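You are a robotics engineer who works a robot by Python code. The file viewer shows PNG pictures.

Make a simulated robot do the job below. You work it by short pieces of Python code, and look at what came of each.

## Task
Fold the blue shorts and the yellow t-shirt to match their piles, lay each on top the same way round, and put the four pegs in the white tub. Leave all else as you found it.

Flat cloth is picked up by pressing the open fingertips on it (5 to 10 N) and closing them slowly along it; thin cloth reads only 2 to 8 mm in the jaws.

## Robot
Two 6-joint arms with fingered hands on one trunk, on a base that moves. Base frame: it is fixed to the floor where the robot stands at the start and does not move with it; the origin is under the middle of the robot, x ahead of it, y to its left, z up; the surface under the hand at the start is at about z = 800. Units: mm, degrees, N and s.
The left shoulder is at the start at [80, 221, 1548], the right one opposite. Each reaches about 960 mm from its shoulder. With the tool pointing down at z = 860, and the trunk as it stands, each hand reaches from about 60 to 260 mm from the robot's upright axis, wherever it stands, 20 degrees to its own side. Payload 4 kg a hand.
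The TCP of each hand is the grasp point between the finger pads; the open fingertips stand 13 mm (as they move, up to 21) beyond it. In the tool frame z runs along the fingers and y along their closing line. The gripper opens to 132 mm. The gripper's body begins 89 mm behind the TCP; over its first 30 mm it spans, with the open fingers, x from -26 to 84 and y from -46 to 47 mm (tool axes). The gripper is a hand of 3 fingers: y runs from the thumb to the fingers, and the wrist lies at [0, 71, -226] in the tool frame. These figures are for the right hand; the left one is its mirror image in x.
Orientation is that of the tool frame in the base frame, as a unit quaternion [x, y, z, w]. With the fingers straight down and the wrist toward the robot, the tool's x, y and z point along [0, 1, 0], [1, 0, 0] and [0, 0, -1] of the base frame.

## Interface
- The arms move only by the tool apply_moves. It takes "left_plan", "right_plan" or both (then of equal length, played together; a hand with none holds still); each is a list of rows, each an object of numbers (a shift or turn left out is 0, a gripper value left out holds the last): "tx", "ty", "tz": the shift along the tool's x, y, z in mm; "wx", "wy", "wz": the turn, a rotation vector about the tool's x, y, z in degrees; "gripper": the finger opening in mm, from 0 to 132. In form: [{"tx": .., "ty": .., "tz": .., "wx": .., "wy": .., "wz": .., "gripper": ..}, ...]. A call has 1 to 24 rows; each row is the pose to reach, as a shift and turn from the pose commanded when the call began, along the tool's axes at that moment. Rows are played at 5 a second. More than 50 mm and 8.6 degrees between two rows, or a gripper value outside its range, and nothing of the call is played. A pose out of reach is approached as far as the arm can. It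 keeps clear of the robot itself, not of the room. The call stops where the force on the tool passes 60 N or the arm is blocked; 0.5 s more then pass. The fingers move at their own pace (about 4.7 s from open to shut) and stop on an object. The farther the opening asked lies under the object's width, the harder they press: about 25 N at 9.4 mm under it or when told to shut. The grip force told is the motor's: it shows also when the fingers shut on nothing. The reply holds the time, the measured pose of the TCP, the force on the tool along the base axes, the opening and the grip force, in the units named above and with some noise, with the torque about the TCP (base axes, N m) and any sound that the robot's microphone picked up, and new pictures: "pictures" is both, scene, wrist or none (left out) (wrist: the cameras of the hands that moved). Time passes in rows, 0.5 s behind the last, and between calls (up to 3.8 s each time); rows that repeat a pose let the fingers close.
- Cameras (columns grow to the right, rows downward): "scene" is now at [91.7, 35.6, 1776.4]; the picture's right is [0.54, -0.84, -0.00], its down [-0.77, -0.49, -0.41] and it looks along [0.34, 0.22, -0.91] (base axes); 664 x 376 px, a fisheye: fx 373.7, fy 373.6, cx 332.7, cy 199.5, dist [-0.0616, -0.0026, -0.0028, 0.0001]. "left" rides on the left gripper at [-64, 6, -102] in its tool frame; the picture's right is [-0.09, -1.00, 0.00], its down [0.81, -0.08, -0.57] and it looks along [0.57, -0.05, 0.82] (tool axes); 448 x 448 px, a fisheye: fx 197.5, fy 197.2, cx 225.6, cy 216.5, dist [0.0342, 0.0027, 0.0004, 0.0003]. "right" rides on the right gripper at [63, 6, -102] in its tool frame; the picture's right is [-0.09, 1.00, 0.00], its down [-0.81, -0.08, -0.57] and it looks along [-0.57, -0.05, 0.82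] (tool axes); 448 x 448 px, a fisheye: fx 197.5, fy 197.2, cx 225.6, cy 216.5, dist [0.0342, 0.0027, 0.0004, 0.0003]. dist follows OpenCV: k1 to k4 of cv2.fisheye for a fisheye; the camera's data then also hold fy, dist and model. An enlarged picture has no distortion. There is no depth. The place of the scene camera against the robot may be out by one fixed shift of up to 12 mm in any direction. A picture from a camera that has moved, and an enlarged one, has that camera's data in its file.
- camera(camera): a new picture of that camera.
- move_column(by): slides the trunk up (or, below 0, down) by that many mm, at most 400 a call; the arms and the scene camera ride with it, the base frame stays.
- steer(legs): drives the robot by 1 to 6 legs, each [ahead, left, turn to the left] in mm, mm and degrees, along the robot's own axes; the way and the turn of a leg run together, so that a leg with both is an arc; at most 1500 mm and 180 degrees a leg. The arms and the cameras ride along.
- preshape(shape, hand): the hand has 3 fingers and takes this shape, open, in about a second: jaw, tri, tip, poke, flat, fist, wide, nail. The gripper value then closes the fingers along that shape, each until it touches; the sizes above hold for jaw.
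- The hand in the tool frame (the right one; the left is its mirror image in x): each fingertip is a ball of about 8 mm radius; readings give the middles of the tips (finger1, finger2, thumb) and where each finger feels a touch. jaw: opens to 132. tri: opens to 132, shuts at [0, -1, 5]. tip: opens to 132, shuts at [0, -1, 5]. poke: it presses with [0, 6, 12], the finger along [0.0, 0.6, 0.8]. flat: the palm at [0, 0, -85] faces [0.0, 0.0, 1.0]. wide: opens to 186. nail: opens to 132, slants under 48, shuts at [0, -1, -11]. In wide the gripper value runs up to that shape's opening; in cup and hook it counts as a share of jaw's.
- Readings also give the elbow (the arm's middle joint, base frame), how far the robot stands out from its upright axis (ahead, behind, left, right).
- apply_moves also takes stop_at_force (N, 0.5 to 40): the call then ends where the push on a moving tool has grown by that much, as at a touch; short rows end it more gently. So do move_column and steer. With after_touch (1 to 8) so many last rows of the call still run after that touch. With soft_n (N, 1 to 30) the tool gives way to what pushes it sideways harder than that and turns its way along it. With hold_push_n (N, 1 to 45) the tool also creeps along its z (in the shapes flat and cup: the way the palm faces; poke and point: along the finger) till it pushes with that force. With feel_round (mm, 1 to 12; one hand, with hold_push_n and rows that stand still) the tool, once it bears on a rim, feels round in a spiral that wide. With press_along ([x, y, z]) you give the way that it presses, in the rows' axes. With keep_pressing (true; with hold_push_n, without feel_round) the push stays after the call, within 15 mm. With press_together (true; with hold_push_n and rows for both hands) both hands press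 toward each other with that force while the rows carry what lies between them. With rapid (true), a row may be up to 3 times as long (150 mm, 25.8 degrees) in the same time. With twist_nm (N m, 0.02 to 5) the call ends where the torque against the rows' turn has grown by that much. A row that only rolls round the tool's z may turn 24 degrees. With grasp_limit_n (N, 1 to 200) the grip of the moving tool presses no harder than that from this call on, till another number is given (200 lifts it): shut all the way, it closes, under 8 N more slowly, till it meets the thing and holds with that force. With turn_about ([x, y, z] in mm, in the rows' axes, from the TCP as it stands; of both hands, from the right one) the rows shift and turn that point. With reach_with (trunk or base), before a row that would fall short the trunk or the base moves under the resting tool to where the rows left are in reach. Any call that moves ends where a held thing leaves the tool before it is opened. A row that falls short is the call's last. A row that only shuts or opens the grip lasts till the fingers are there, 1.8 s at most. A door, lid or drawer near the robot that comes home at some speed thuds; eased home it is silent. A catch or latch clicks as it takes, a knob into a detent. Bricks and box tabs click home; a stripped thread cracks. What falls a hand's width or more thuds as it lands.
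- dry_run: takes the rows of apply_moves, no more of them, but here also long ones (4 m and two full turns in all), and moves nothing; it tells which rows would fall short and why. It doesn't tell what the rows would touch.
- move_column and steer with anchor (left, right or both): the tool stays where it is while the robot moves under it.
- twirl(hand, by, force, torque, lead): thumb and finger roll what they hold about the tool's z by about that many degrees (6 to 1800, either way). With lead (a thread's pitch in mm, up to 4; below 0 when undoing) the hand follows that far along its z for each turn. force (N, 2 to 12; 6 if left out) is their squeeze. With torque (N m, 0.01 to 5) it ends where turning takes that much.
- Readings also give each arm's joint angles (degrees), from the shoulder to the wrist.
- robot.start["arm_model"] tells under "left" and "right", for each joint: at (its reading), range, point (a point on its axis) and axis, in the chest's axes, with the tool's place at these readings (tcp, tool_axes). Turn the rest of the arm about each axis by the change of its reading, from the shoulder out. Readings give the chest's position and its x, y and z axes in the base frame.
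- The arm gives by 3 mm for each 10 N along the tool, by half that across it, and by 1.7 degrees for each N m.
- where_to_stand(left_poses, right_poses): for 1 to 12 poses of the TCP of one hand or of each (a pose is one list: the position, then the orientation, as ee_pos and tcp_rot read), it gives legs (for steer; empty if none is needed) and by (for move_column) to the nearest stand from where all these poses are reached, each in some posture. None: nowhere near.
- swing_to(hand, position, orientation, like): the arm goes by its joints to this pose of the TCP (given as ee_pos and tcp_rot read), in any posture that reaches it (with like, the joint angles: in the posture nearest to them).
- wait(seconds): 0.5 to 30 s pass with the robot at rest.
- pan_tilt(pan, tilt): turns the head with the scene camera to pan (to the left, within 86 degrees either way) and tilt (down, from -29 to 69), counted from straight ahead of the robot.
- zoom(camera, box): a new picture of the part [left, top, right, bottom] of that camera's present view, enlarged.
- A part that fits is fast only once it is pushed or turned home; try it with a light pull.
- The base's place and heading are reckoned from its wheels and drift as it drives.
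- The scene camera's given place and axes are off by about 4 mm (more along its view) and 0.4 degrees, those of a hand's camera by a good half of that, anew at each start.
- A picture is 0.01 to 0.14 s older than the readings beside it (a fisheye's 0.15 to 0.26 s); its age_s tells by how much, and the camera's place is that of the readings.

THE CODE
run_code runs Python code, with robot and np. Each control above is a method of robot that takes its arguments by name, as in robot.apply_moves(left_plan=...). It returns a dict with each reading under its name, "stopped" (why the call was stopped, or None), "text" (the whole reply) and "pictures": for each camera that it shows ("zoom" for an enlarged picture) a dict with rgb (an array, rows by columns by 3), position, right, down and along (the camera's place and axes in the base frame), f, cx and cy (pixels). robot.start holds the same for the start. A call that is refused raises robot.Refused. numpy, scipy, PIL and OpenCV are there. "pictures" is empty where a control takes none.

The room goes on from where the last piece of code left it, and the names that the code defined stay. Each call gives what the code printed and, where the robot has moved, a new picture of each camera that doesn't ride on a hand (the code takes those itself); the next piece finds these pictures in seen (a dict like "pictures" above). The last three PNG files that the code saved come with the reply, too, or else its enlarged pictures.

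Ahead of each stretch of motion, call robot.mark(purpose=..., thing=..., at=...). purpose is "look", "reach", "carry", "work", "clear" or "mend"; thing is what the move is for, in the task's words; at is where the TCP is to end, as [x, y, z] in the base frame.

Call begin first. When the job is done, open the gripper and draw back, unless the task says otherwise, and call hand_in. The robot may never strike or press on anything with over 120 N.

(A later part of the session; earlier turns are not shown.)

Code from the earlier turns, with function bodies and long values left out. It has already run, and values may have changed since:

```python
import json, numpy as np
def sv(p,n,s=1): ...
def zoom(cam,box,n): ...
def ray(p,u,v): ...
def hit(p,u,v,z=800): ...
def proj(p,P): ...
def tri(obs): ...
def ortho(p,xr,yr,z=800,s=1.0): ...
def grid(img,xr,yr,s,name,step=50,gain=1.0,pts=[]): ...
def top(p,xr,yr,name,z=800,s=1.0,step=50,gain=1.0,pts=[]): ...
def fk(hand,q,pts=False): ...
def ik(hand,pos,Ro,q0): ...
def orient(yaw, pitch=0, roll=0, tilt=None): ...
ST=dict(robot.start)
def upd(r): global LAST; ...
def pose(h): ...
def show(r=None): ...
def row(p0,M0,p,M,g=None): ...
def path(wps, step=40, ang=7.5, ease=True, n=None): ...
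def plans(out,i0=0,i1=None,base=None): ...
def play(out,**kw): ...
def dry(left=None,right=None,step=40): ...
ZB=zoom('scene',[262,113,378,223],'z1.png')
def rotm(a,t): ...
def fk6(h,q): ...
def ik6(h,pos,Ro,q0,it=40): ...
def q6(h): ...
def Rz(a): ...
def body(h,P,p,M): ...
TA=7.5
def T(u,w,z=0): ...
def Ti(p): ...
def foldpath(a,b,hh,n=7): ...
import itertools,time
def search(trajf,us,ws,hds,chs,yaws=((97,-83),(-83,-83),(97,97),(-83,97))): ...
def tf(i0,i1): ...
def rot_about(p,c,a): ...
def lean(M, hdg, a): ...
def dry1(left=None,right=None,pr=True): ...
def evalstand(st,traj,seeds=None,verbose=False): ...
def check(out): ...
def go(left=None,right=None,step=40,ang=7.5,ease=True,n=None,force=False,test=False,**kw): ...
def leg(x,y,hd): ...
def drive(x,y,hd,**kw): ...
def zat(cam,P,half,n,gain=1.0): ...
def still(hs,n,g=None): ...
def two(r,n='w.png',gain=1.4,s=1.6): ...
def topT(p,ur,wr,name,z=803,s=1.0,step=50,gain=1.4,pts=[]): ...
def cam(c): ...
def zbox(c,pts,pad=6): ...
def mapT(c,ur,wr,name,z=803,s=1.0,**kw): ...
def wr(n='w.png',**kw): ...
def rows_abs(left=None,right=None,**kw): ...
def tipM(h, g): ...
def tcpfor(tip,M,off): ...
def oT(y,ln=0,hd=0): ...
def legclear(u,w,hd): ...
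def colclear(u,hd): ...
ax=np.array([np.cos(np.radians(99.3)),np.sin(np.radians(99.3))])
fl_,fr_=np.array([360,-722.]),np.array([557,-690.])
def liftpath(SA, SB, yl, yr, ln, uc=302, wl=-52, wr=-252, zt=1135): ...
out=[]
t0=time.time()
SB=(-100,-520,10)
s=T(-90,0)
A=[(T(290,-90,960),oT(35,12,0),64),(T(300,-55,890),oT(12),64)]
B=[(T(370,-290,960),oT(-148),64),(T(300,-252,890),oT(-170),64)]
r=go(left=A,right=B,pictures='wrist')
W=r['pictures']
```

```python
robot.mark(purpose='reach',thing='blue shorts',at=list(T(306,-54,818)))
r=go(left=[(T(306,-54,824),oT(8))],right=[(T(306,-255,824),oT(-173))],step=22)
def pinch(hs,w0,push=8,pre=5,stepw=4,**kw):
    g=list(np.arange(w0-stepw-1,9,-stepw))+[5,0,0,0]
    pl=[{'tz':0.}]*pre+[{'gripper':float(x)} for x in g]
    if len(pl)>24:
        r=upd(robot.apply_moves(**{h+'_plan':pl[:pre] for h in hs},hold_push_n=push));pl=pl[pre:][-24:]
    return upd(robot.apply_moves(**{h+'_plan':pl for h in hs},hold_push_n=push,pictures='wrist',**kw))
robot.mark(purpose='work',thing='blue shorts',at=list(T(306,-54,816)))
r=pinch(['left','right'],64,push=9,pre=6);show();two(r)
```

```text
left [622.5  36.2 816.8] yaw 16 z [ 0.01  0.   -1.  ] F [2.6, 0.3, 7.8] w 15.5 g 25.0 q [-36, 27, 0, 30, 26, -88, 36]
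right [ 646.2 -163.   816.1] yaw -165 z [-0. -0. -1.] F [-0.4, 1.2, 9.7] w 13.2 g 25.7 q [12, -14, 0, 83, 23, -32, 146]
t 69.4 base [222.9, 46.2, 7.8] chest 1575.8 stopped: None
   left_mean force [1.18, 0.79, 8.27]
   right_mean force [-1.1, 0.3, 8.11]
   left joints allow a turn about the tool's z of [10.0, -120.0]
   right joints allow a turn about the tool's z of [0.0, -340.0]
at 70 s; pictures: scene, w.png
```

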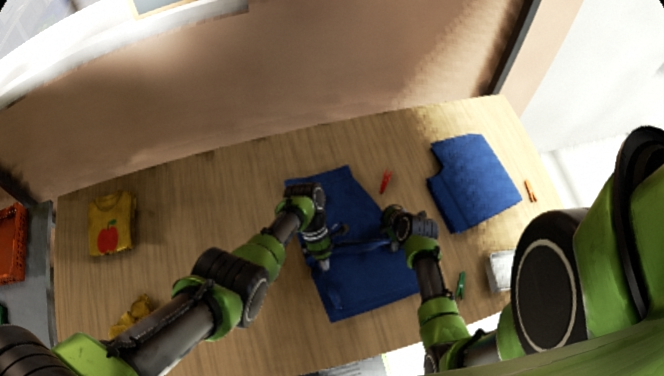

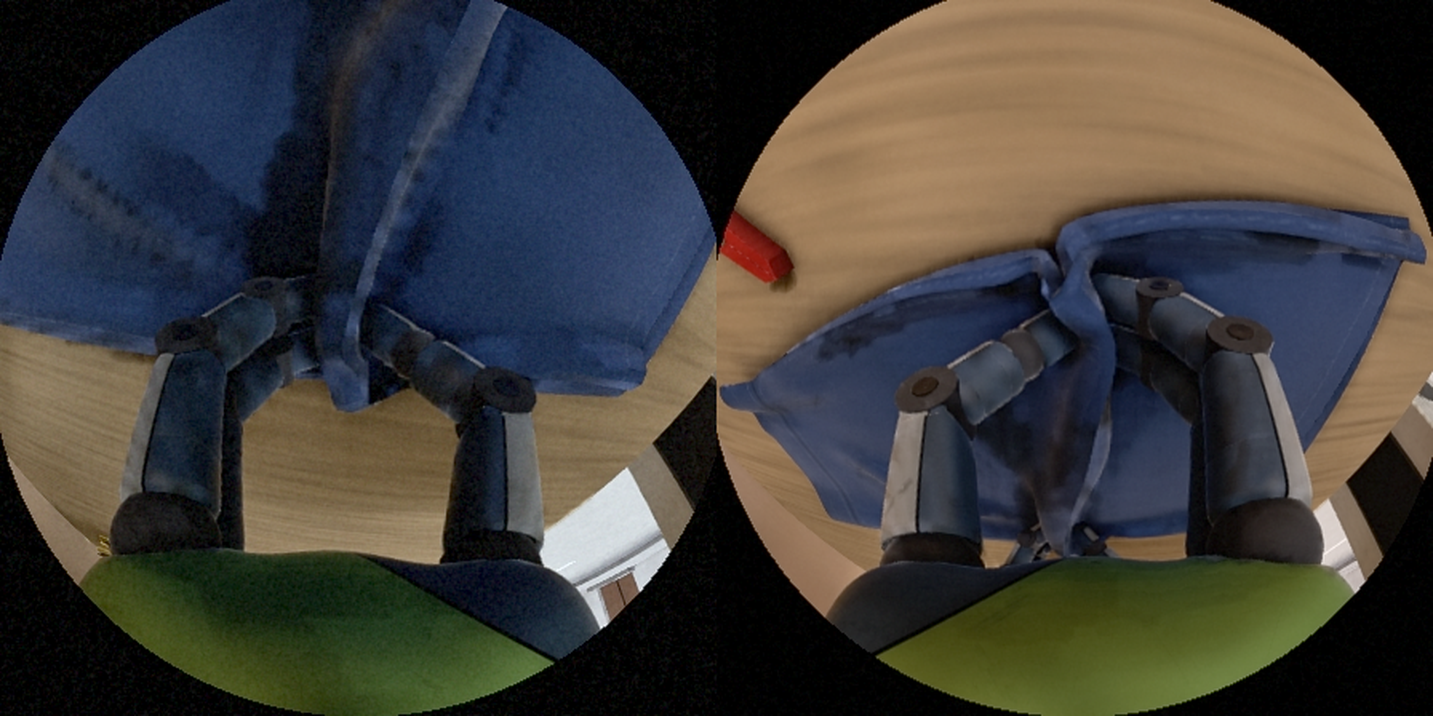

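```python
robot.mark(purpose='carry',thing='blue shorts',at=list(T(306,-54,940)))
r=go(left=[(T(306,-54,850),oT(8,3,0)),(T(306,-54,940),oT(12,18,0))],right=[(T(306,-255,850),oT(-173)),(T(306,-255,940),oT(-170,5,0))],step=18,pictures='wrist');show();two(r)
Z3=zat('scene',T(306,-150,860),70,'z3.png',1.8)
```

```text
left [619.1  38.  937.3] yaw 20 z [ 0.3   0.04 -0.95] F [0.6, -1.8, -0.8] w 14.9 g 25.1 q [-41, 4, 0, 87, 20, -102, 54]
right [ 645.9 -161.6  936.7] yaw -163 z [ 0.09  0.01 -1.  ] F [0.1, 1.8, -0.5] w 11.9 g 25.1 q [14, -23, 0, 109, 22, -46, 147]
t 71.7 base [222.9, 46.2, 7.8] chest 1575.7 stopped: None
   left joints allow a turn about the tool's z of [40.0, -110.0]
   right joints allow a turn about the tool's z of [10.0, -110.0]
at 72 s; pictures: scene, w.png, z3.png
```

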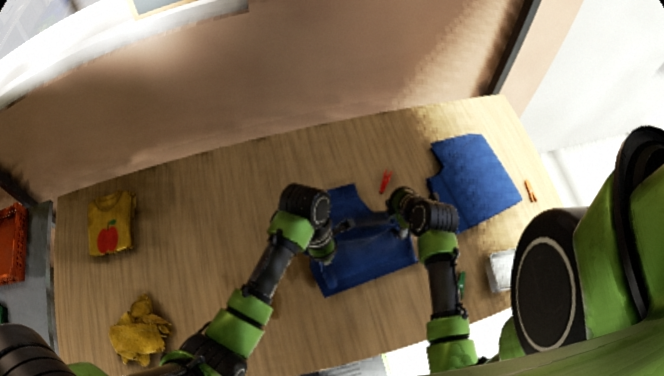

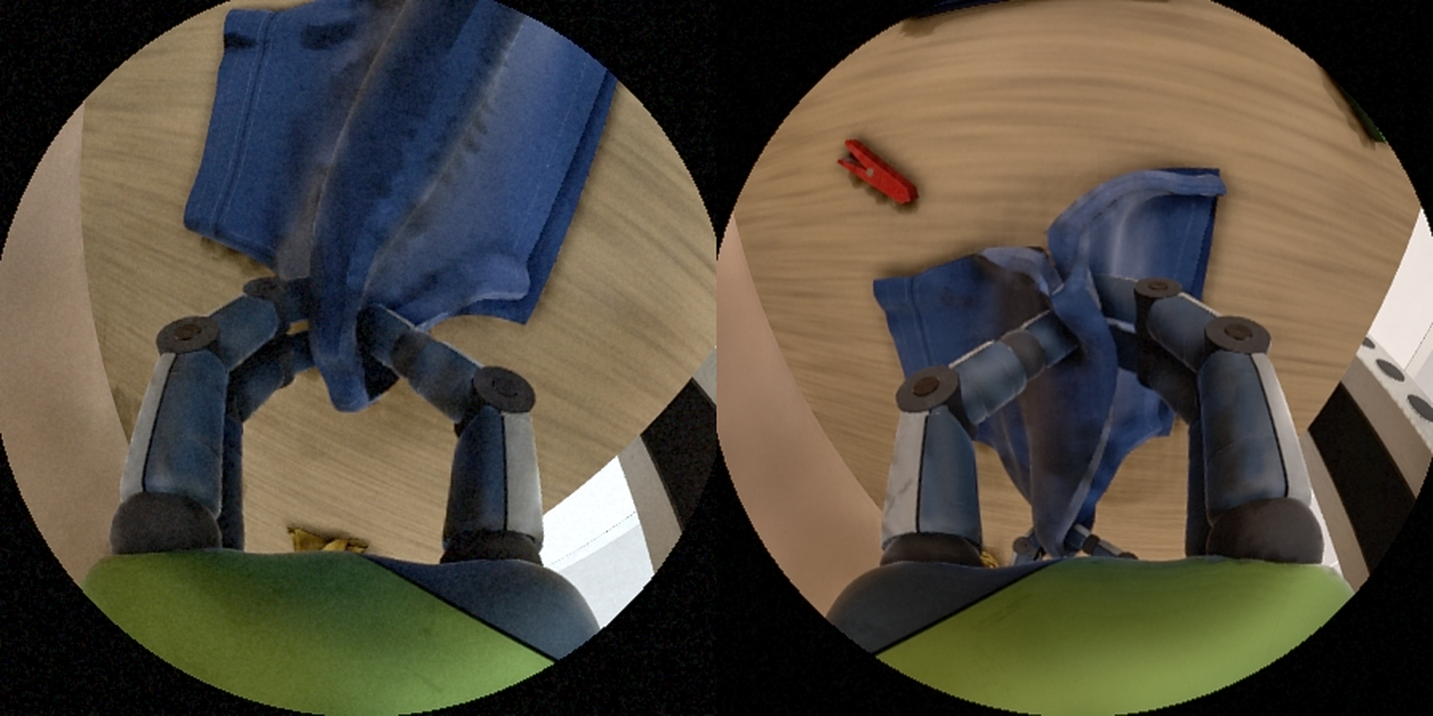

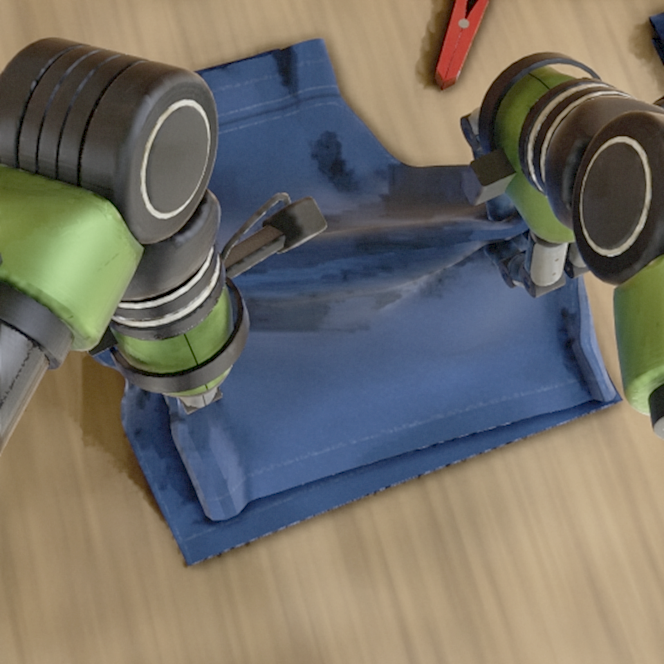

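```python
p,M=pose('right');Z2=zat('right',p+M@[18,0,10],65,'z2.png',2.0)
p,M=pose('left');Z1=zat('left',p+M@[0,0,10],65,'z1.png',2.0)
```

```text
at 72 s; pictures: z2.png, z1.png
```

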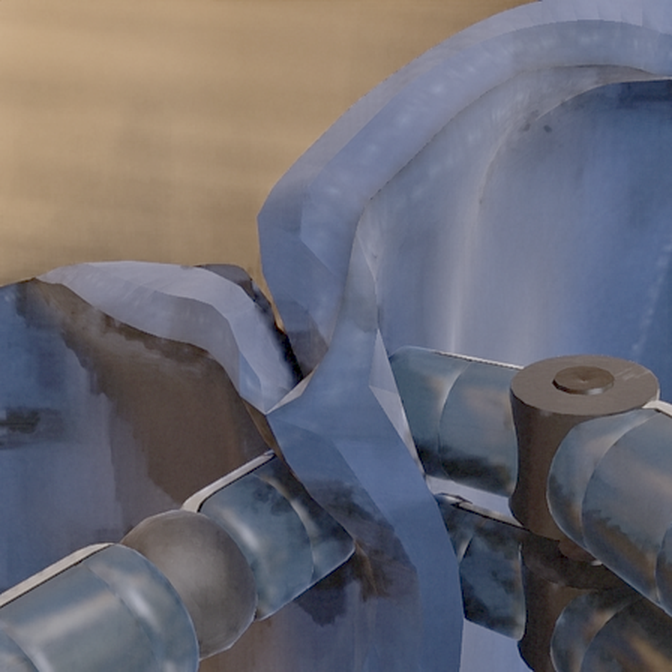

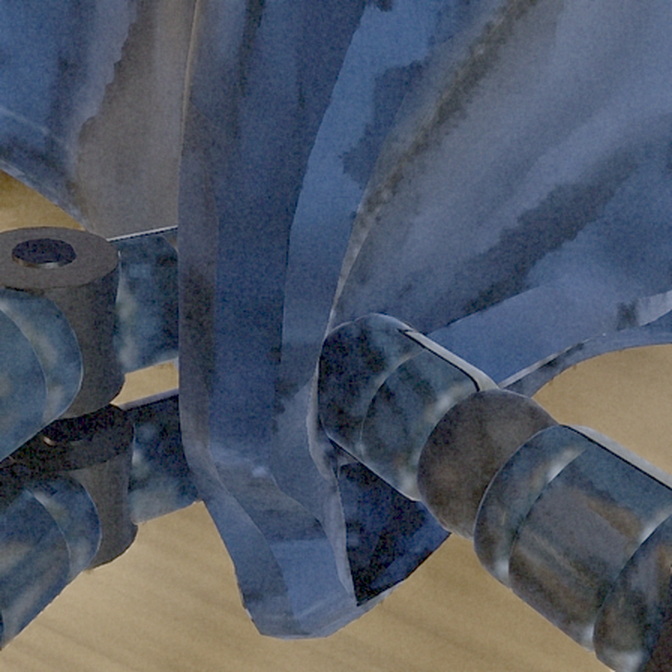

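```python
bx,by,bh=ST['robot x, y, heading'];SA=(*Ti([bx,by])[:2],bh-TA);print(SA)
fl_,fr_=np.array([356,-722.]),np.array([554.3,-689.5])
lp=liftpath(SA,SB,12,190,35,uc=306,wl=-54,wr=-255,zt=1140)
A=lp['left'][2:];B=lp['right'][2:]
print(evalstand((bx,by,bh,ST['chest position'][2]),{'left':A,'right':B},verbose=True))
go(left=A,right=B,step=25,ang=5,test=True)
```

```text
(np.float64(-86.98137314831513), np.float64(6.609896007772205), 0.2999999999999998)
0 left [-48.  -3. 104.   8. -98.  59.] 0.5 elbow z 1200
0 right [ 15. -27. 120.  24. -49. 146.] 0.0 elbow z 1223
1 left [ -46.   -4.  120.   12. -108.   67.] 0.2 elbow z 1199
1 right [ 11. -19. 131.  22. -66. 148.] 0.0 elbow z 1209
2 left [ -41.   -9.  132.   18. -103.   83.] 0.1 elbow z 1200
2 right [  1.  -3. 125.  26. -81. 141.] 0.0 elbow z 1200
3 left [ -32.   -6.  130.   29. -100.  103.] 0.1 elbow z 1199
3 right [ -8.  14. 106.  32. -90. 129.] 0.0 elbow z 1221
4 left [-27.  -1. 125.  31. -95. 124.] 0.1 elbow z 1201
4 right [-15.  29.  84.  38. -95. 115.] 0.0 elbow z 1268
(0.5, 39, 25, 5)
24 rows every row is in reach
at 72 s; pictures: scene
```

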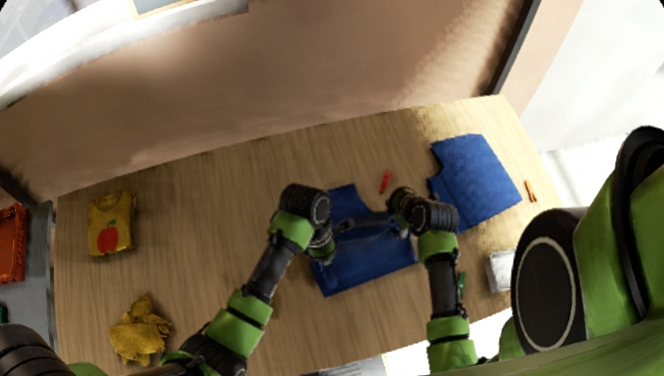

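```python
robot.mark(purpose='carry',thing='blue shorts',at=list(A[-1][0]))
r=go(left=A,right=B,step=25,ang=5,pictures='wrist');show();two(r)
ZB2=mapT('scene',(240,660),(-800,-400),'t.png',z=830,s=2,gain=1.3)
```

```text
left [ 636.5  100.8 1139.9] yaw 97 z [ 0.18  0.02 -0.98] F [0.7, 0.9, -0.9] w 11.9 g 24.6 q [-27, -1, 0, 126, 31, -95, 124]
right [ 836.   126.5 1138.9] yaw -83 z [ 0.05  0.01 -1.  ] F [-1.1, -0.3, 0.1] w 11.2 g 25.0 q [-16, 29, 0, 84, 37, -96, 115]
t 77.2 base [222.9, 46.2, 7.8] chest 1575.7 stopped: None
   left joints allow a turn about the tool's z of [30.0, -50.0]
   right joints allow a turn about the tool's z of [60.0, -30.0]
at 78 s; pictures: scene, w.png, t.png
```

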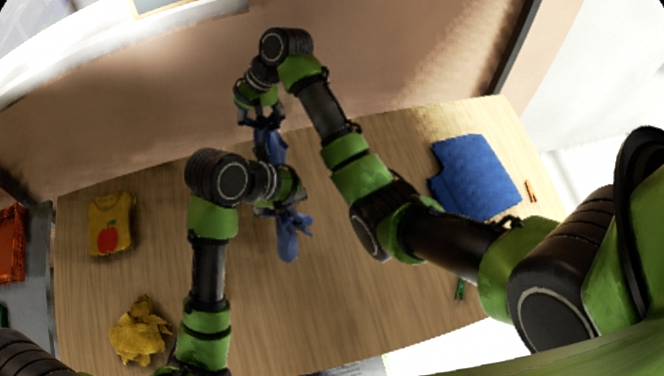

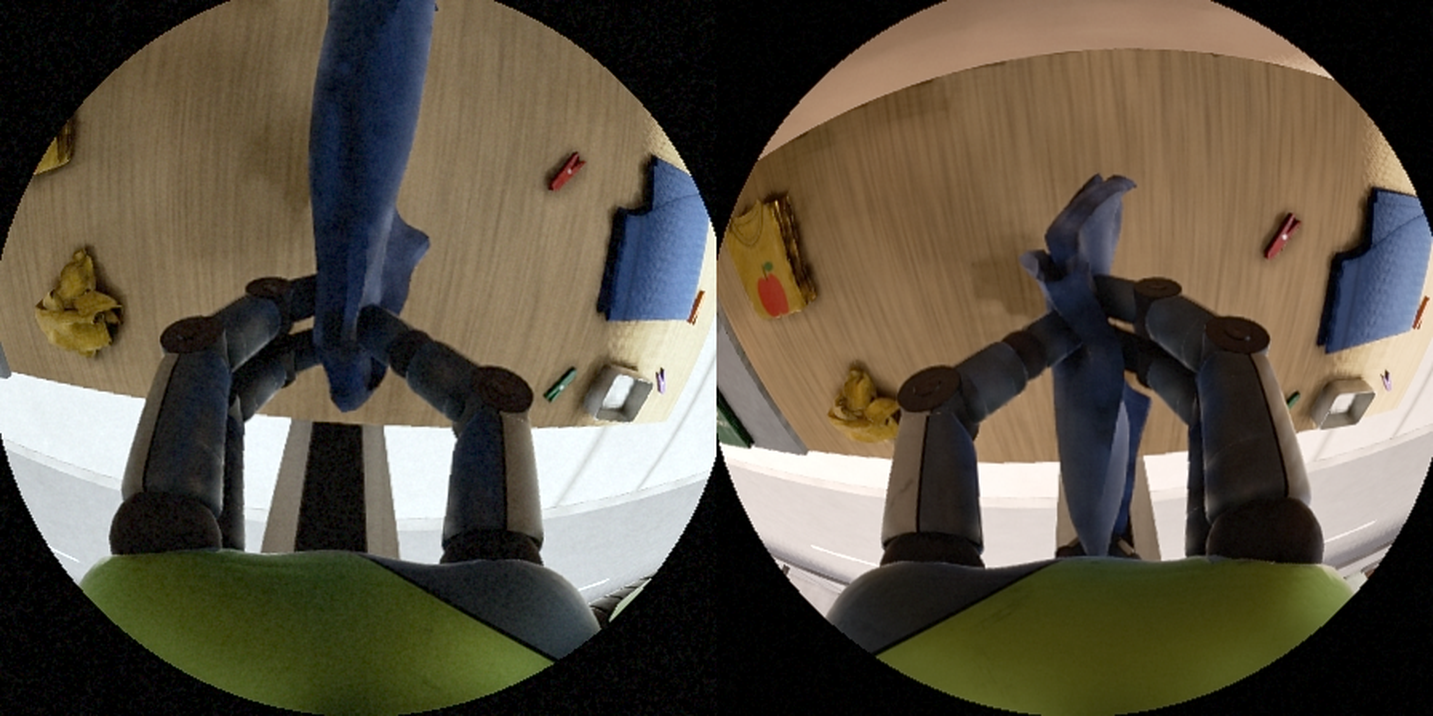

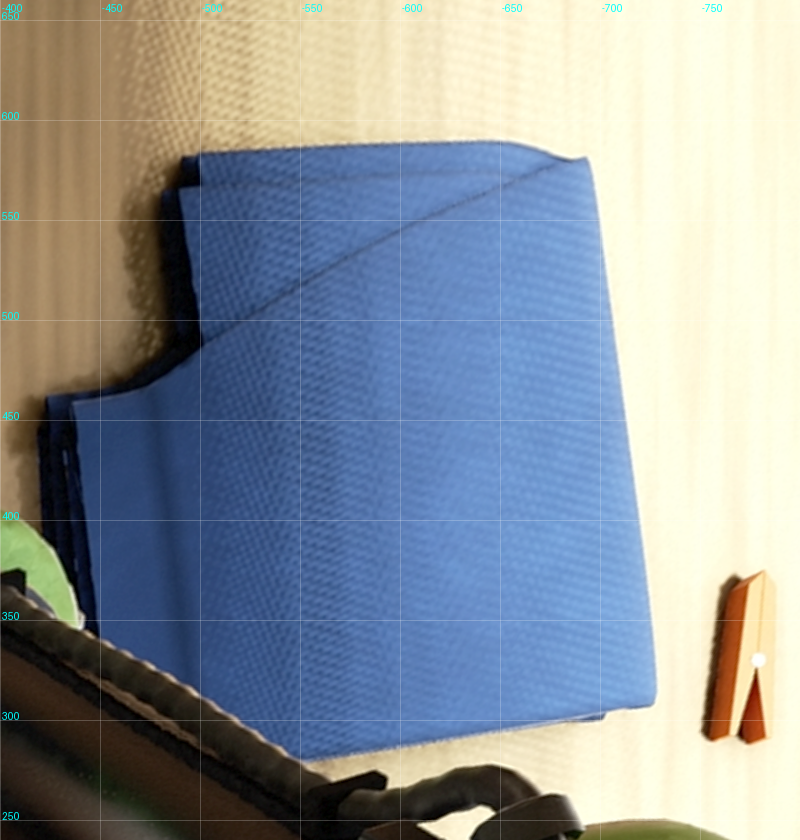

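```python
for nm,uv,q in(('far fold',(281,82),(581,-694)),('near fold',(612,294),(308,-728)),('waist far',(86,398),(459,-437))):
    X,e=tri([(ZB,*uv),(ZB2,*proj(ZB2,T(*q,830)))]);print(nm,Ti(X)[:2].round(),X[2].round(),e)
s=T(SB[0],SB[1]);robot.mark(purpose='carry',thing='blue shorts',at=list(T(312,-450,1140)))
r=drive(s[0],s[1],SB[2]+TA);show()
r=upd(robot.wait(seconds=1))
W=wr();print(Ti(pose('left')[0]),Ti(pose('right')[0]))
topT(W['left'],(230,660),(-800,-350),'t.png',z=832,s=2,gain=1.3,pts=[Ti(pose('left')[0]),Ti(pose('right')[0])])
topT(W['right'],(230,660),(-800,-350),'t2.png',z=832,s=2,gain=1.3,pts=[Ti(pose('left')[0]),Ti(pose('right')[0])])
```

```text
far fold [ 574. -685.] 842.0 [0.5, 0.5]
near fold [ 305. -720.] 836.0 [2.2, 2.2]
waist far [ 458. -436.] 833.0 [0.3, 0.3]
leg [ -60.3 -523.9    9.7]
left [ 677.3 -346.4 1139.7] yaw 108 z [ 0.17  0.05 -0.98] F [1.5, 0.4, -0.9] w 11.9 g 24.6 q [-27, -1, 0, 126, 31, -95, 124]
right [ 868.7 -286.8 1138.9] yaw -73 z [ 0.05  0.01 -1.  ] F [-1.6, -0.4, -1.0] w 11.2 g 25.5 q [-16, 29, 0, 85, 37, -96, 115]
t 81.6 base [279.9, -474.4, 17.9] chest 1575.7 stopped: None
[ 312.86562631 -444.43939955    0.        ] [ 510.29533673 -410.41809087    0.        ]
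at 83 s; pictures: scene, w.png, t.png, t2.png
```

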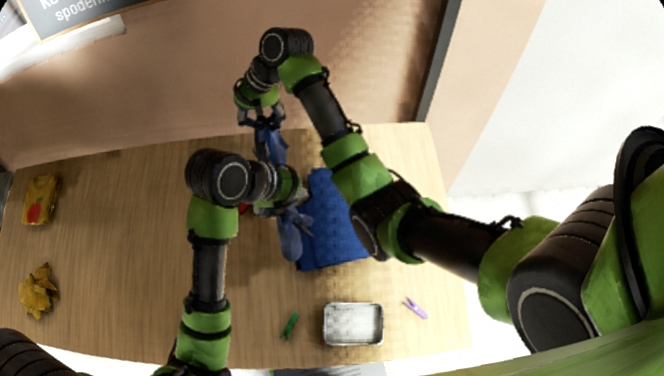

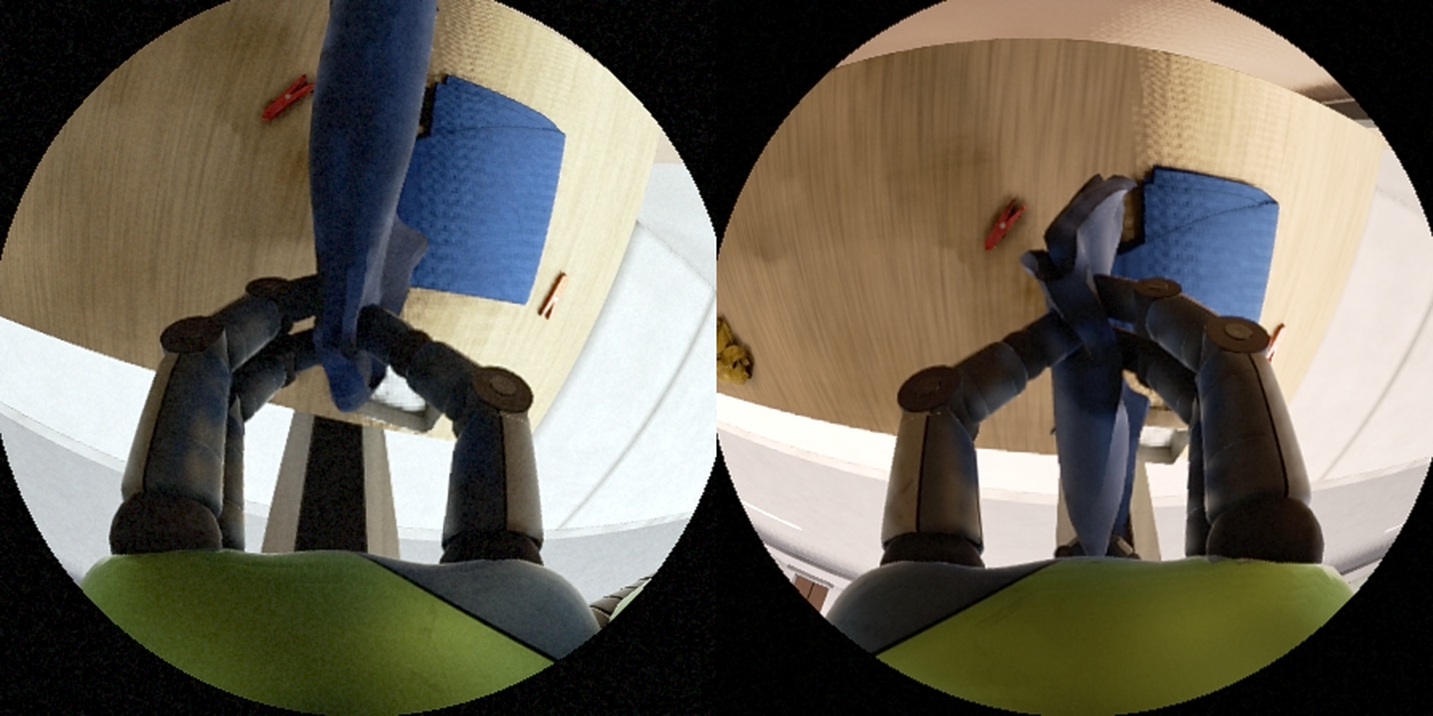

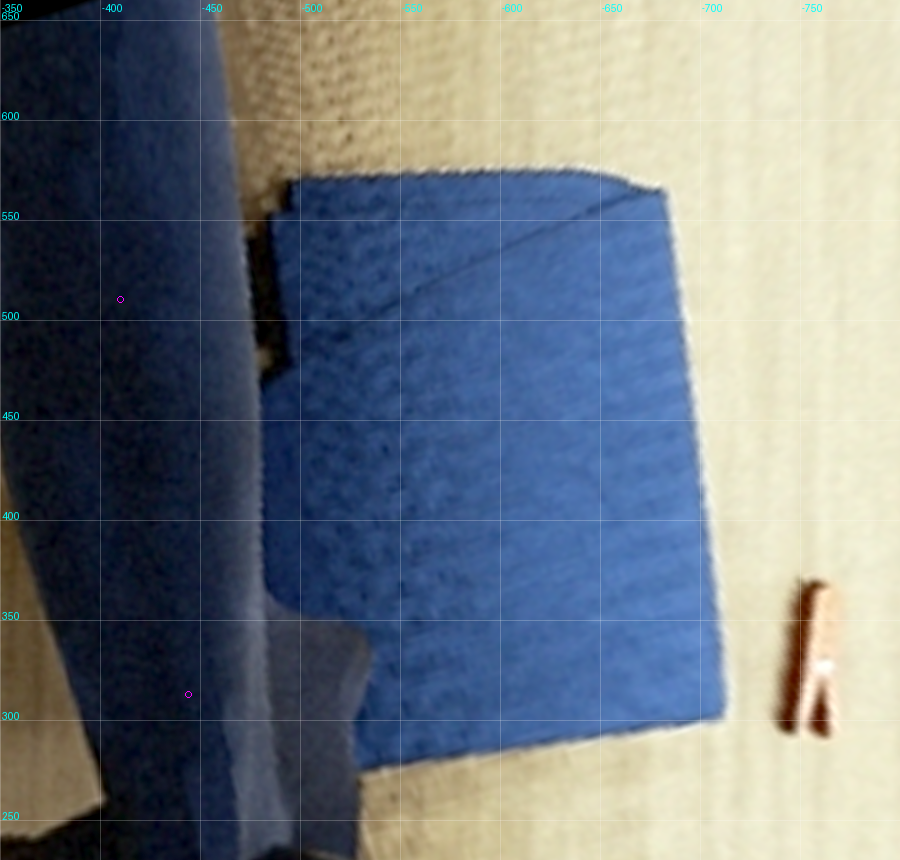

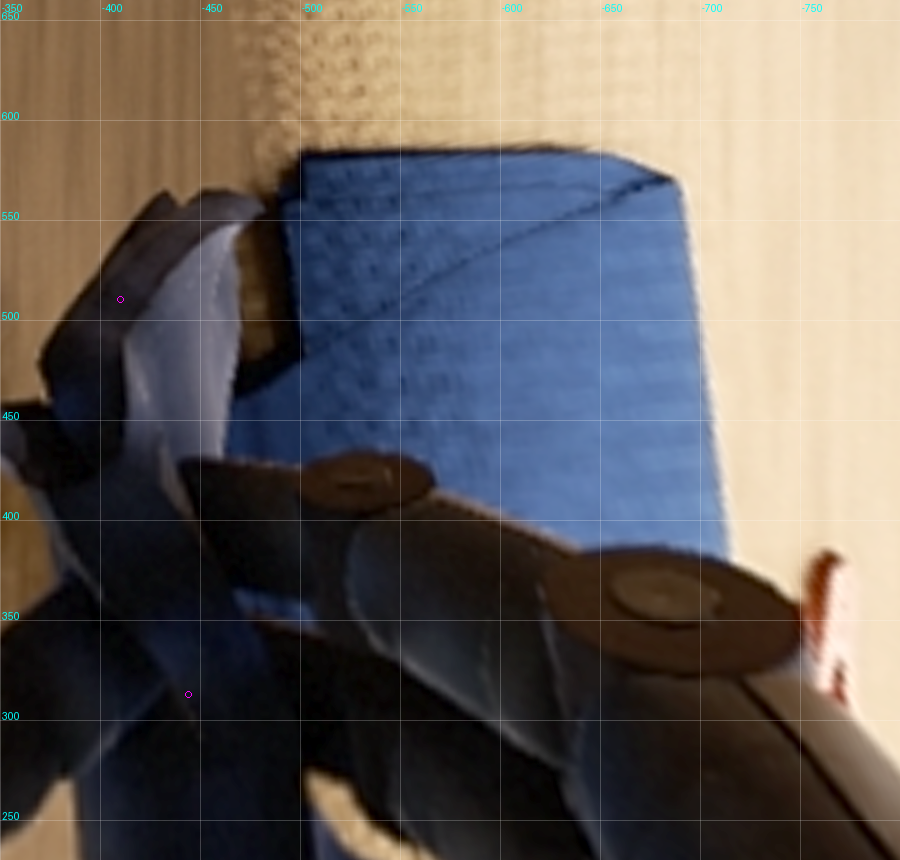

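```python
Z3=zat('scene',T(380,-430,930),60,'z3.png',1.8)
Z2=zat('right',T(470,-425,890),50,'z2.png',2.0)
Z1=zat('left',T(300,-445,890),60,'z1.png',2.0)
```

```text
at 86 s; pictures: z3.png, z2.png, z1.png
```

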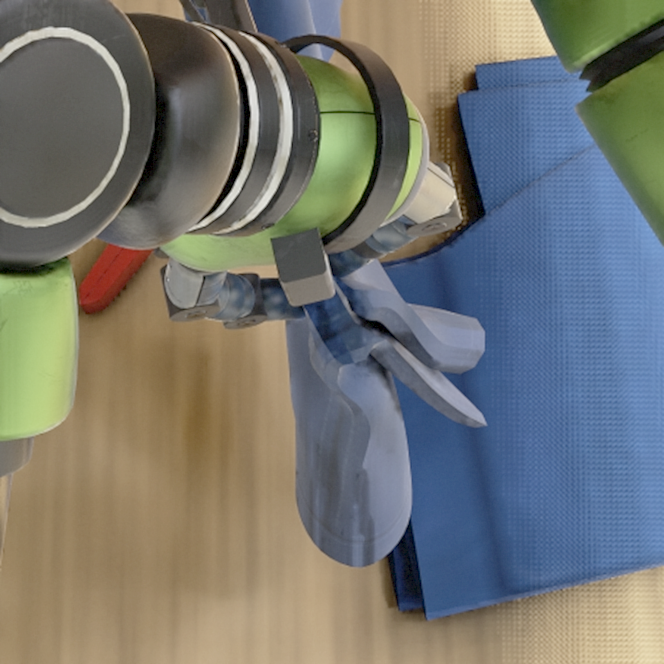

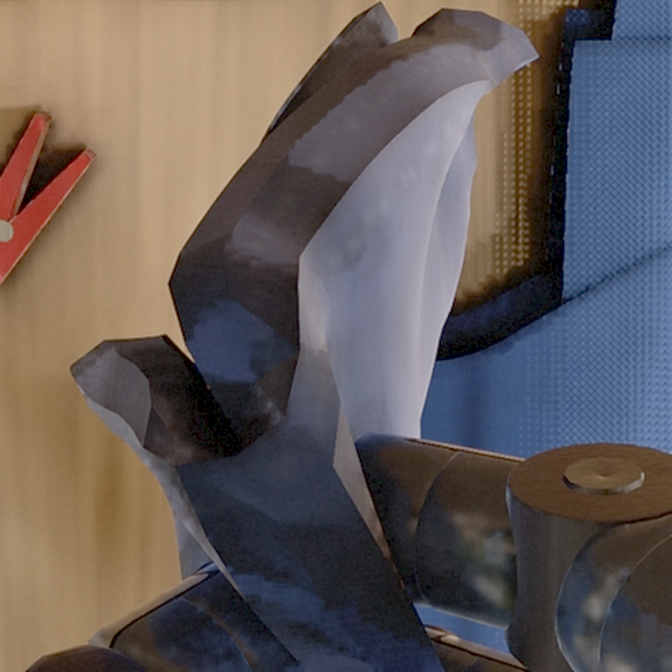

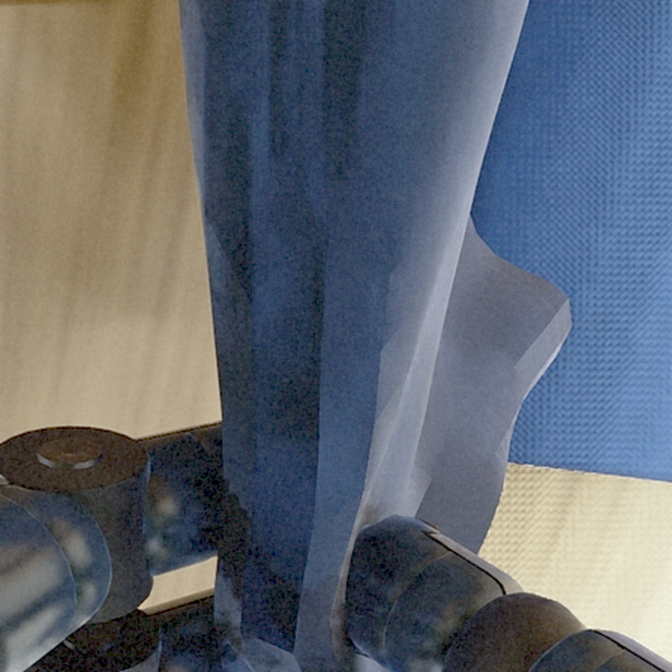

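```python
ax=np.array([np.cos(np.radians(97.5)),np.sin(np.radians(97.5))])
eL,eR=np.array([344,-698.]),np.array([542.5,-672.])
prof=[(0,1105,0),(28,1068,0),(45,1022,0),(125,998,0),(195,930,5),(240,878,10),(258,848,15)]
def lay(d,z,t):
    return (T(*(eL+ax*(258-d)),z),lean(oT(97.5,8*(1-d/258),9),TA+97.5,t*.5)),(T(*(eR+ax*(258-d)),z),lean(oT(-82.5,5,9),TA+97.5,t))
A=[lay(*x)[0] for x in prof];B=[lay(*x)[1] for x in prof]
st=(*ST['robot x, y, heading'],ST['chest position'][2])
print(evalstand(st,{'left':A,'right':B},verbose=True))
print(evalstand((*st[:3],st[3]-40),{'left':A,'right':B},verbose=False))
go(left=A,right=B,step=20,test=True)
```

```text
0 left [-26.  -2. 120.  33. -93. 119.] 0.0 elbow z 1200
0 right [-15.  26.  83.  36. -90. 113.] 0.0 elbow z 1255
1 left [-30.  -2. 114.  32. -86. 120.] 0.0 elbow z 1200
1 right [-12.  23.  81.  37. -87. 107.] 0.0 elbow z 1247
2 left [-32.  -2. 106.  32. -79. 118.] 0.0 elbow z 1200
2 right [-11.  22.  75.  38. -83. 102.] 0.0 elbow z 1243
3 left [-41.   6.  93.  30. -72. 124.] 0.2 elbow z 1207
3 right [ -2.  20.  74.  40. -86.  93.] 0.1 elbow z 1237
4 left [-48.  16.  69.  29. -59. 125.] 0.0 elbow z 1227
4 right [  8.  22.  58.  46. -83.  76.] 0.0 elbow z 1244
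5 left [-52.  29.  39.  32. -45. 121.] 0.1 elbow z 1269
5 right [ 15.  32.  30.  51. -78.  57.] 0.3 elbow z 1280
6 left [-54.  46.   4.  41. -29. 108.] 19.4 elbow z 1297
6 right [ 19.  30.  30.  54. -80.  53.] 25.4 elbow z 1325
(25.4, 31, 5, -8)
(0.3, 21, 5, 8)
22 rows left hand would fall short: row 21, 22 (row 21: the arm is stretched; short by 6.0 mm and 0.0 degrees; the last pose is in reach with the trunk moved by -50.0 mm; with reach_with the robot looks for a place from which the rows are in reach) | right hand would fall short: row 21, 22 (row 21: the arm is stretched; short by 15.0 mm and 2.0 degrees; the last pose is in reach with the trunk moved by -150.0 mm; with reach_with the robot looks for a place from which the rows are in reach)
at 86 s; pictures: scene
```

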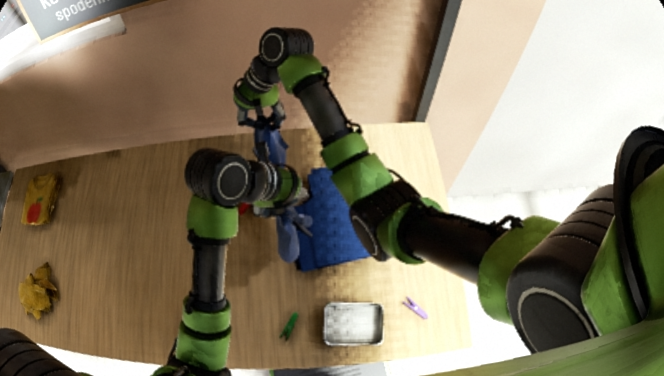

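```python
robot.mark(purpose='carry',thing='blue shorts',at=list(A[-1][0]))
r=upd(robot.move_column(by=-40))
r=go(left=A[1:4],right=B[1:4],step=18,pictures='wrist');show();two(r)
Z3=zat('scene',T(380,-520,880),70,'z3.png',1.8)
```

```text
left [ 707.7 -467.8  997.9] yaw 105 z [ 0.07  0.02 -1.  ] F [1.7, 1.6, -0.5] w 11.9 g 25.4 q [-41, 6, 0, 100, 29, -78, 127]
right [ 901.6 -415.1  997.9] yaw -75 z [ 0.08  0.02 -1.  ] F [-2.0, -0.3, -0.4] w 11.2 g 24.8 q [-2, 20, 0, 81, 40, -92, 98]
t 91.1 base [280.0, -474.7, 17.9] chest 1535.5 stopped: None
   left joints allow a turn about the tool's z of [60.0, -40.0]
   right joints allow a turn about the tool's z of [60.0, -40.0]
at 91 s; pictures: scene, w.png, z3.png
```

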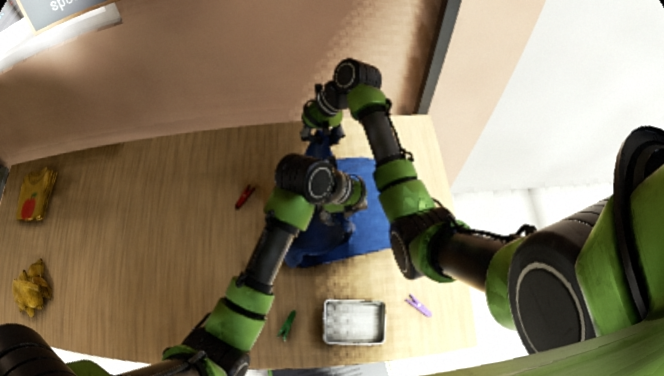

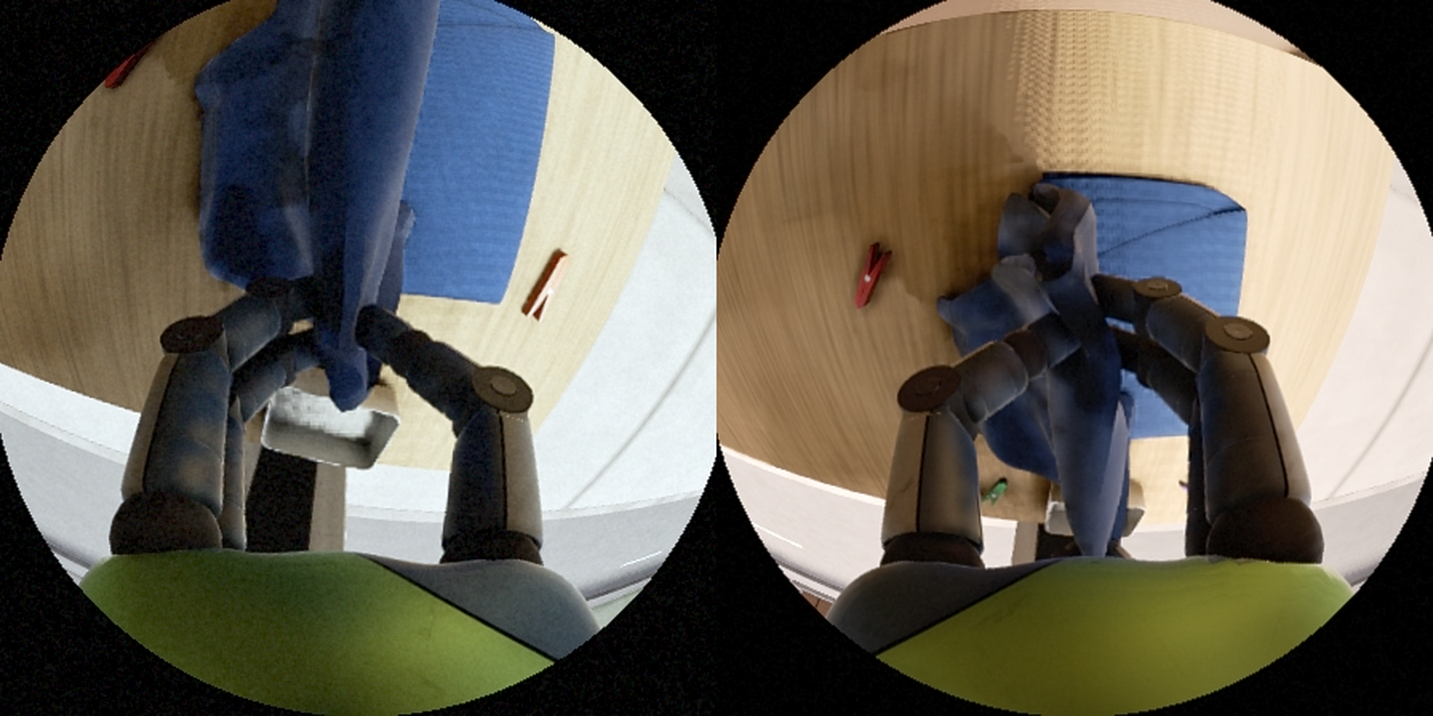

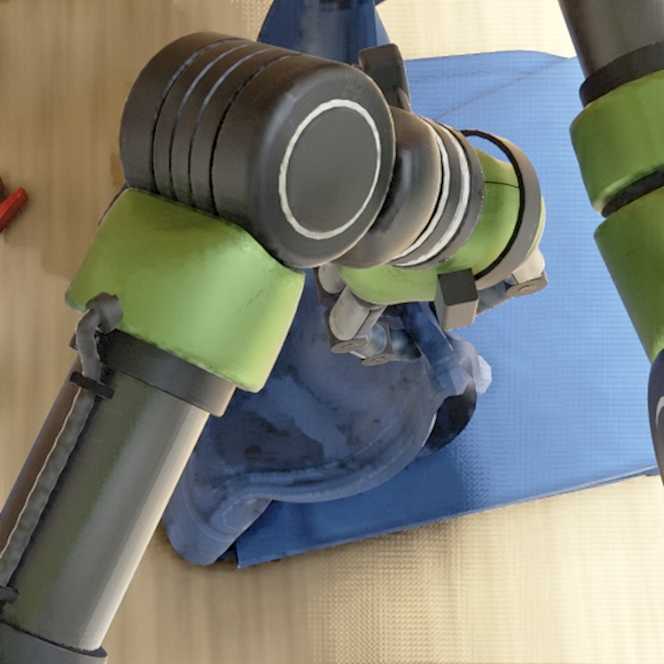

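```python
r=go(left=A[4:6],right=B[4:6],step=16,pictures='wrist');show();two(r)
Z3=zat('scene',T(400,-580,850),70,'z3.png',1.5)
```

```text
left [ 737.5 -578.8  878.3] yaw 105 z [-0.01  0.09 -1.  ] F [1.0, 1.7, 0.6] w 11.9 g 25.1 q [-52, 25, 0, 55, 27, -54, 127]
right [ 930.6 -527.7  878.1] yaw -75 z [ 0.04  0.19 -0.98] F [-1.2, 0.8, 0.3] w 11.2 g 24.9 q [15, 25, 0, 51, 50, -86, 68]
t 94.3 base [280.0, -474.7, 17.9] chest 1535.5 stopped: None
   left joints allow a turn about the tool's z of [50.0, -30.0]
   right joints allow a turn about the tool's z of [60.0, -120.0]
at 94 s; pictures: scene, w.png, z3.png
```

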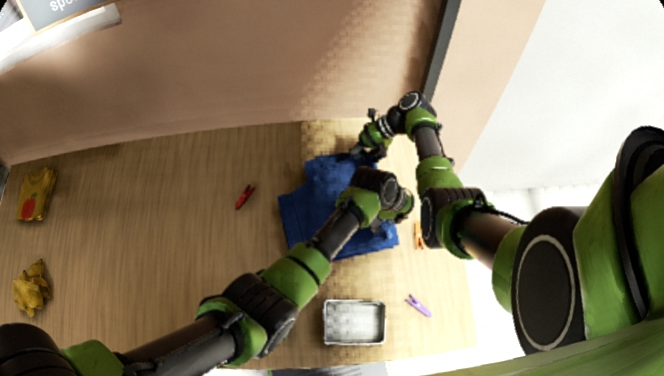

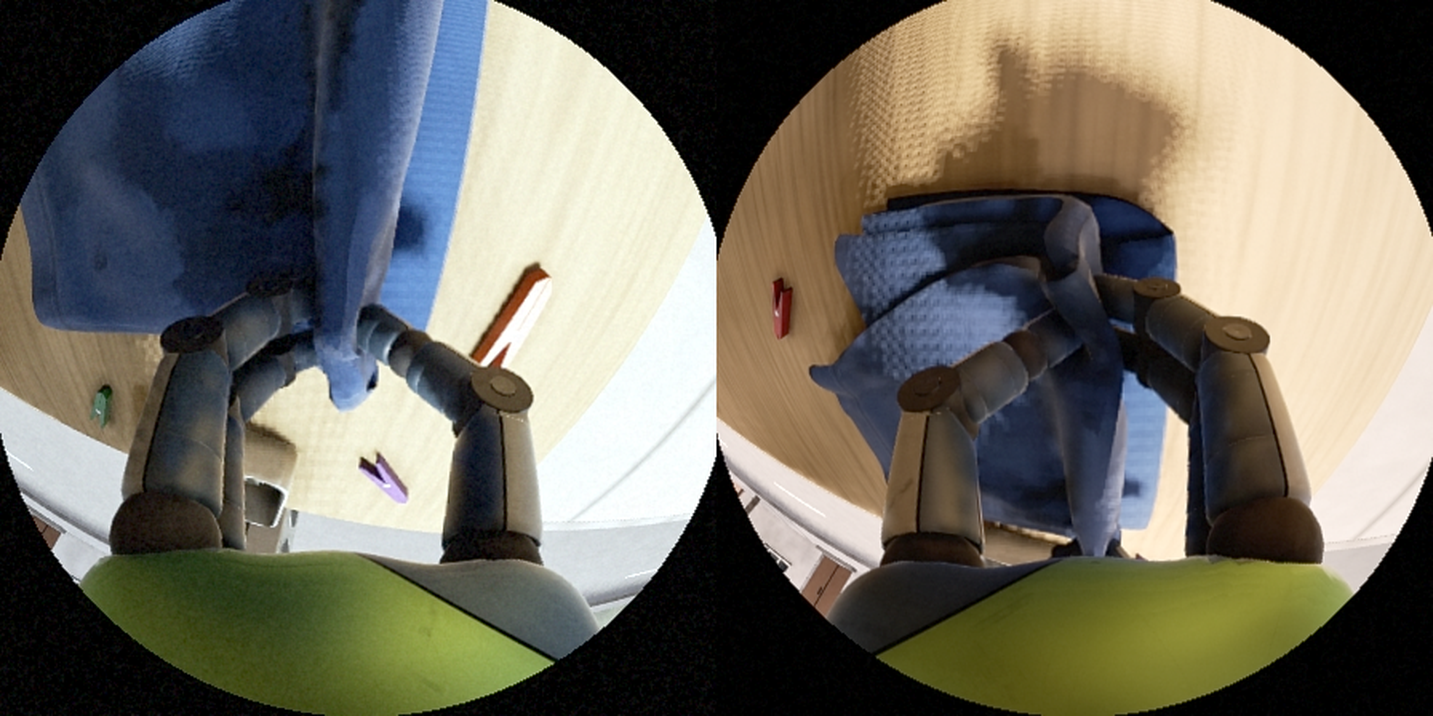

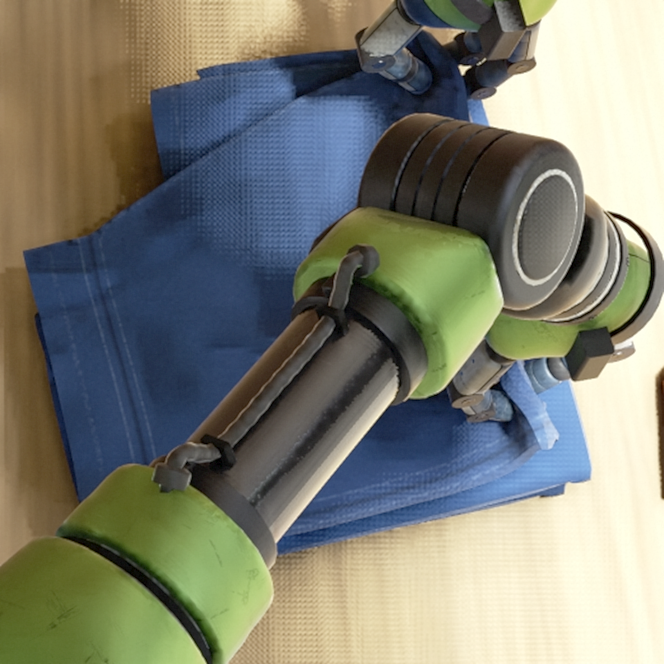

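```python
eL,eR=np.array([339,-698.]),np.array([537.5,-672.])
r=go(left=[lay(258,856,15)[0]],right=[lay(258,856,15)[1]],step=10);show()
robot.mark(purpose='clear',thing='blue shorts',at=list(lay(290,930,5)[0][0]))
seq=[(258,856,18),(258,856,24),(260,856,30),(266,857,36),(274,858,42),(284,860,46),(292,868,46),(295,890,46),(290,915,46),(280,940,46)]
A=[(*lay(d,z,15 if z<870 else 8)[0],g) for d,z,g in seq];B=[(*lay(d,z,15 if z<870 else 8)[1],g) for d,z,g in seq]
print(check({'left':A,'right':B}))
```

```text
left [ 738.6 -596.7  857.6] yaw 105 z [-0.03  0.13 -0.99] F [2.0, 3.2, 4.6] w 11.9 g 25.2 q [-54, 32, 0, 40, 26, -48, 128]
right [ 931.6 -544.5  855.7] yaw -75 z [ 0.02  0.28 -0.96] F [-0.5, 0.4, 2.0] w 11.2 g 24.9 q [19, 31, 0, 34, 54, -85, 57]
t 95.7 base [280.0, -474.7, 17.9] chest 1535.6 stopped: None
   left joints allow a turn about the tool's z of [20.0, -30.0]
   right joints allow a turn about the tool's z of [60.0, -10.0]
(True, 'every row is in reach')
at 96 s; pictures: scene
```

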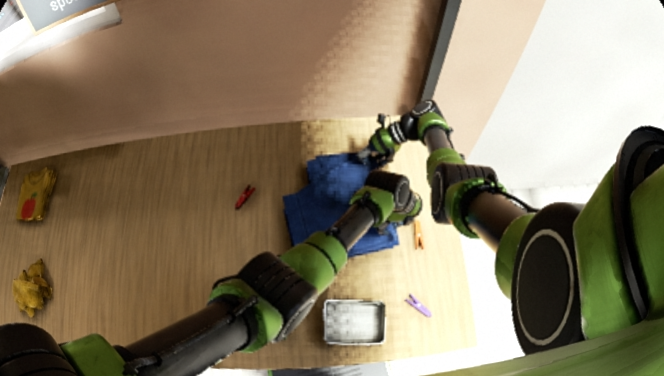

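```python
seq=[(258,861,16),(259,864,22),(261,865,28),(266,866,34),(273,866,40),(282,866,46),(291,870,46),(295,890,46),(290,920,46),(280,950,46)]
A=[(*lay(d,z,15 if z<875 else 8)[0],g) for d,z,g in seq];B=[(*lay(d,z,15 if z<875 else 8)[1],g) for d,z,g in seq]
r=rows_abs(left=A,right=B,pictures='wrist');show();two(r)
Z3=zat('scene',T(420,-580,850),70,'z3.png',1.5)
```

```text
Traceback (most recent call last):
  File "code55", line 4, in <module>
    r=rows_abs(left=A,right=B,pictures='wrist');show();two(r)
  File "code31", line 8, in rows_abs
    if not ok: raise Exception(t)
               ^^^^^^^^^^^^^^^^^^
Exception: left hand would fall short: row 10 (row 10: the arm would meet the other arm; short by 16.0 mm and 0.0 degrees; the last pose is in reach with the trunk moved by 50.0 mm; with reach_with the robot looks for a place from which the rows are in reach) | right hand would fall short: row 10 (row 10: the arm would meet the other arm; short by 8.0 mm and 0.0 degrees; another posture of the arm reaches the last pose; with reach_with the robot looks for a place from which the rows are in reach)
at 96 s; pictures: scene
```

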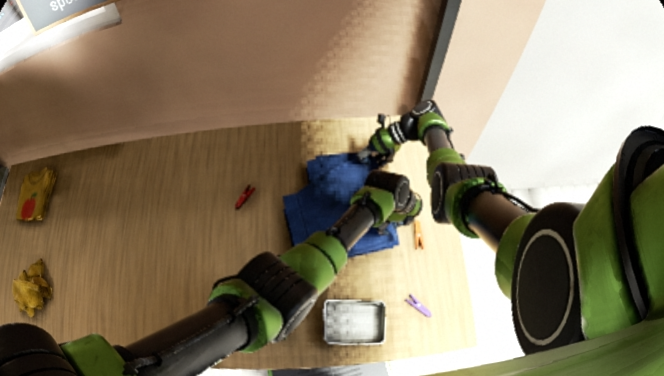

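```python
A=A[:8]+[(*lay(285,920,5)[0],46),(*lay(255,945,0)[0],46),(*lay(215,965,0)[0],46),(*lay(170,980,0)[0],46),(*lay(125,990,0)[0],46),(*lay(80,995,0)[0],46),(*lay(40,1000,0)[0],46),(*lay(10,1000,0)[0],46)]
B=B[:8]+[(*lay(298,920,8)[1],46),(*lay(302,945,8)[1],46),(*lay(308,970,8)[1],46),(*lay(315,990,8)[1],46),(*lay(320,1000,8)[1],46)]+[(*lay(322,1002,8)[1],46)]*3
r=rows_abs(left=A,right=B,pictures='wrist');show();two(r)
Z3=zat('scene',T(420,-580,850),70,'z3.png',1.3)
```

```text
left [ 673.4 -356.2  998. ] yaw 105 z [ 0.12  0.03 -0.99] F [-0.2, -0.2, 0.3] w 45.5 g 0.1 q [-27, -5, 0, 112, 34, -84, 114]
right [ 946.4 -607.  1001.5] yaw -75 z [ 0.05  0.16 -0.99] F [-0.6, 0.4, -0.6] w 44.6 g 0.1 q [23, 24, 0, 74, 49, -106, 78]
t 100.4 base [280.0, -474.7, 17.9] chest 1535.5 stopped: None
   left joints allow a turn about the tool's z of [50.0, -50.0]
   right joints allow a turn about the tool's z of [90.0, -10.0]
at 100 s; pictures: scene, w.png, z3.png
```

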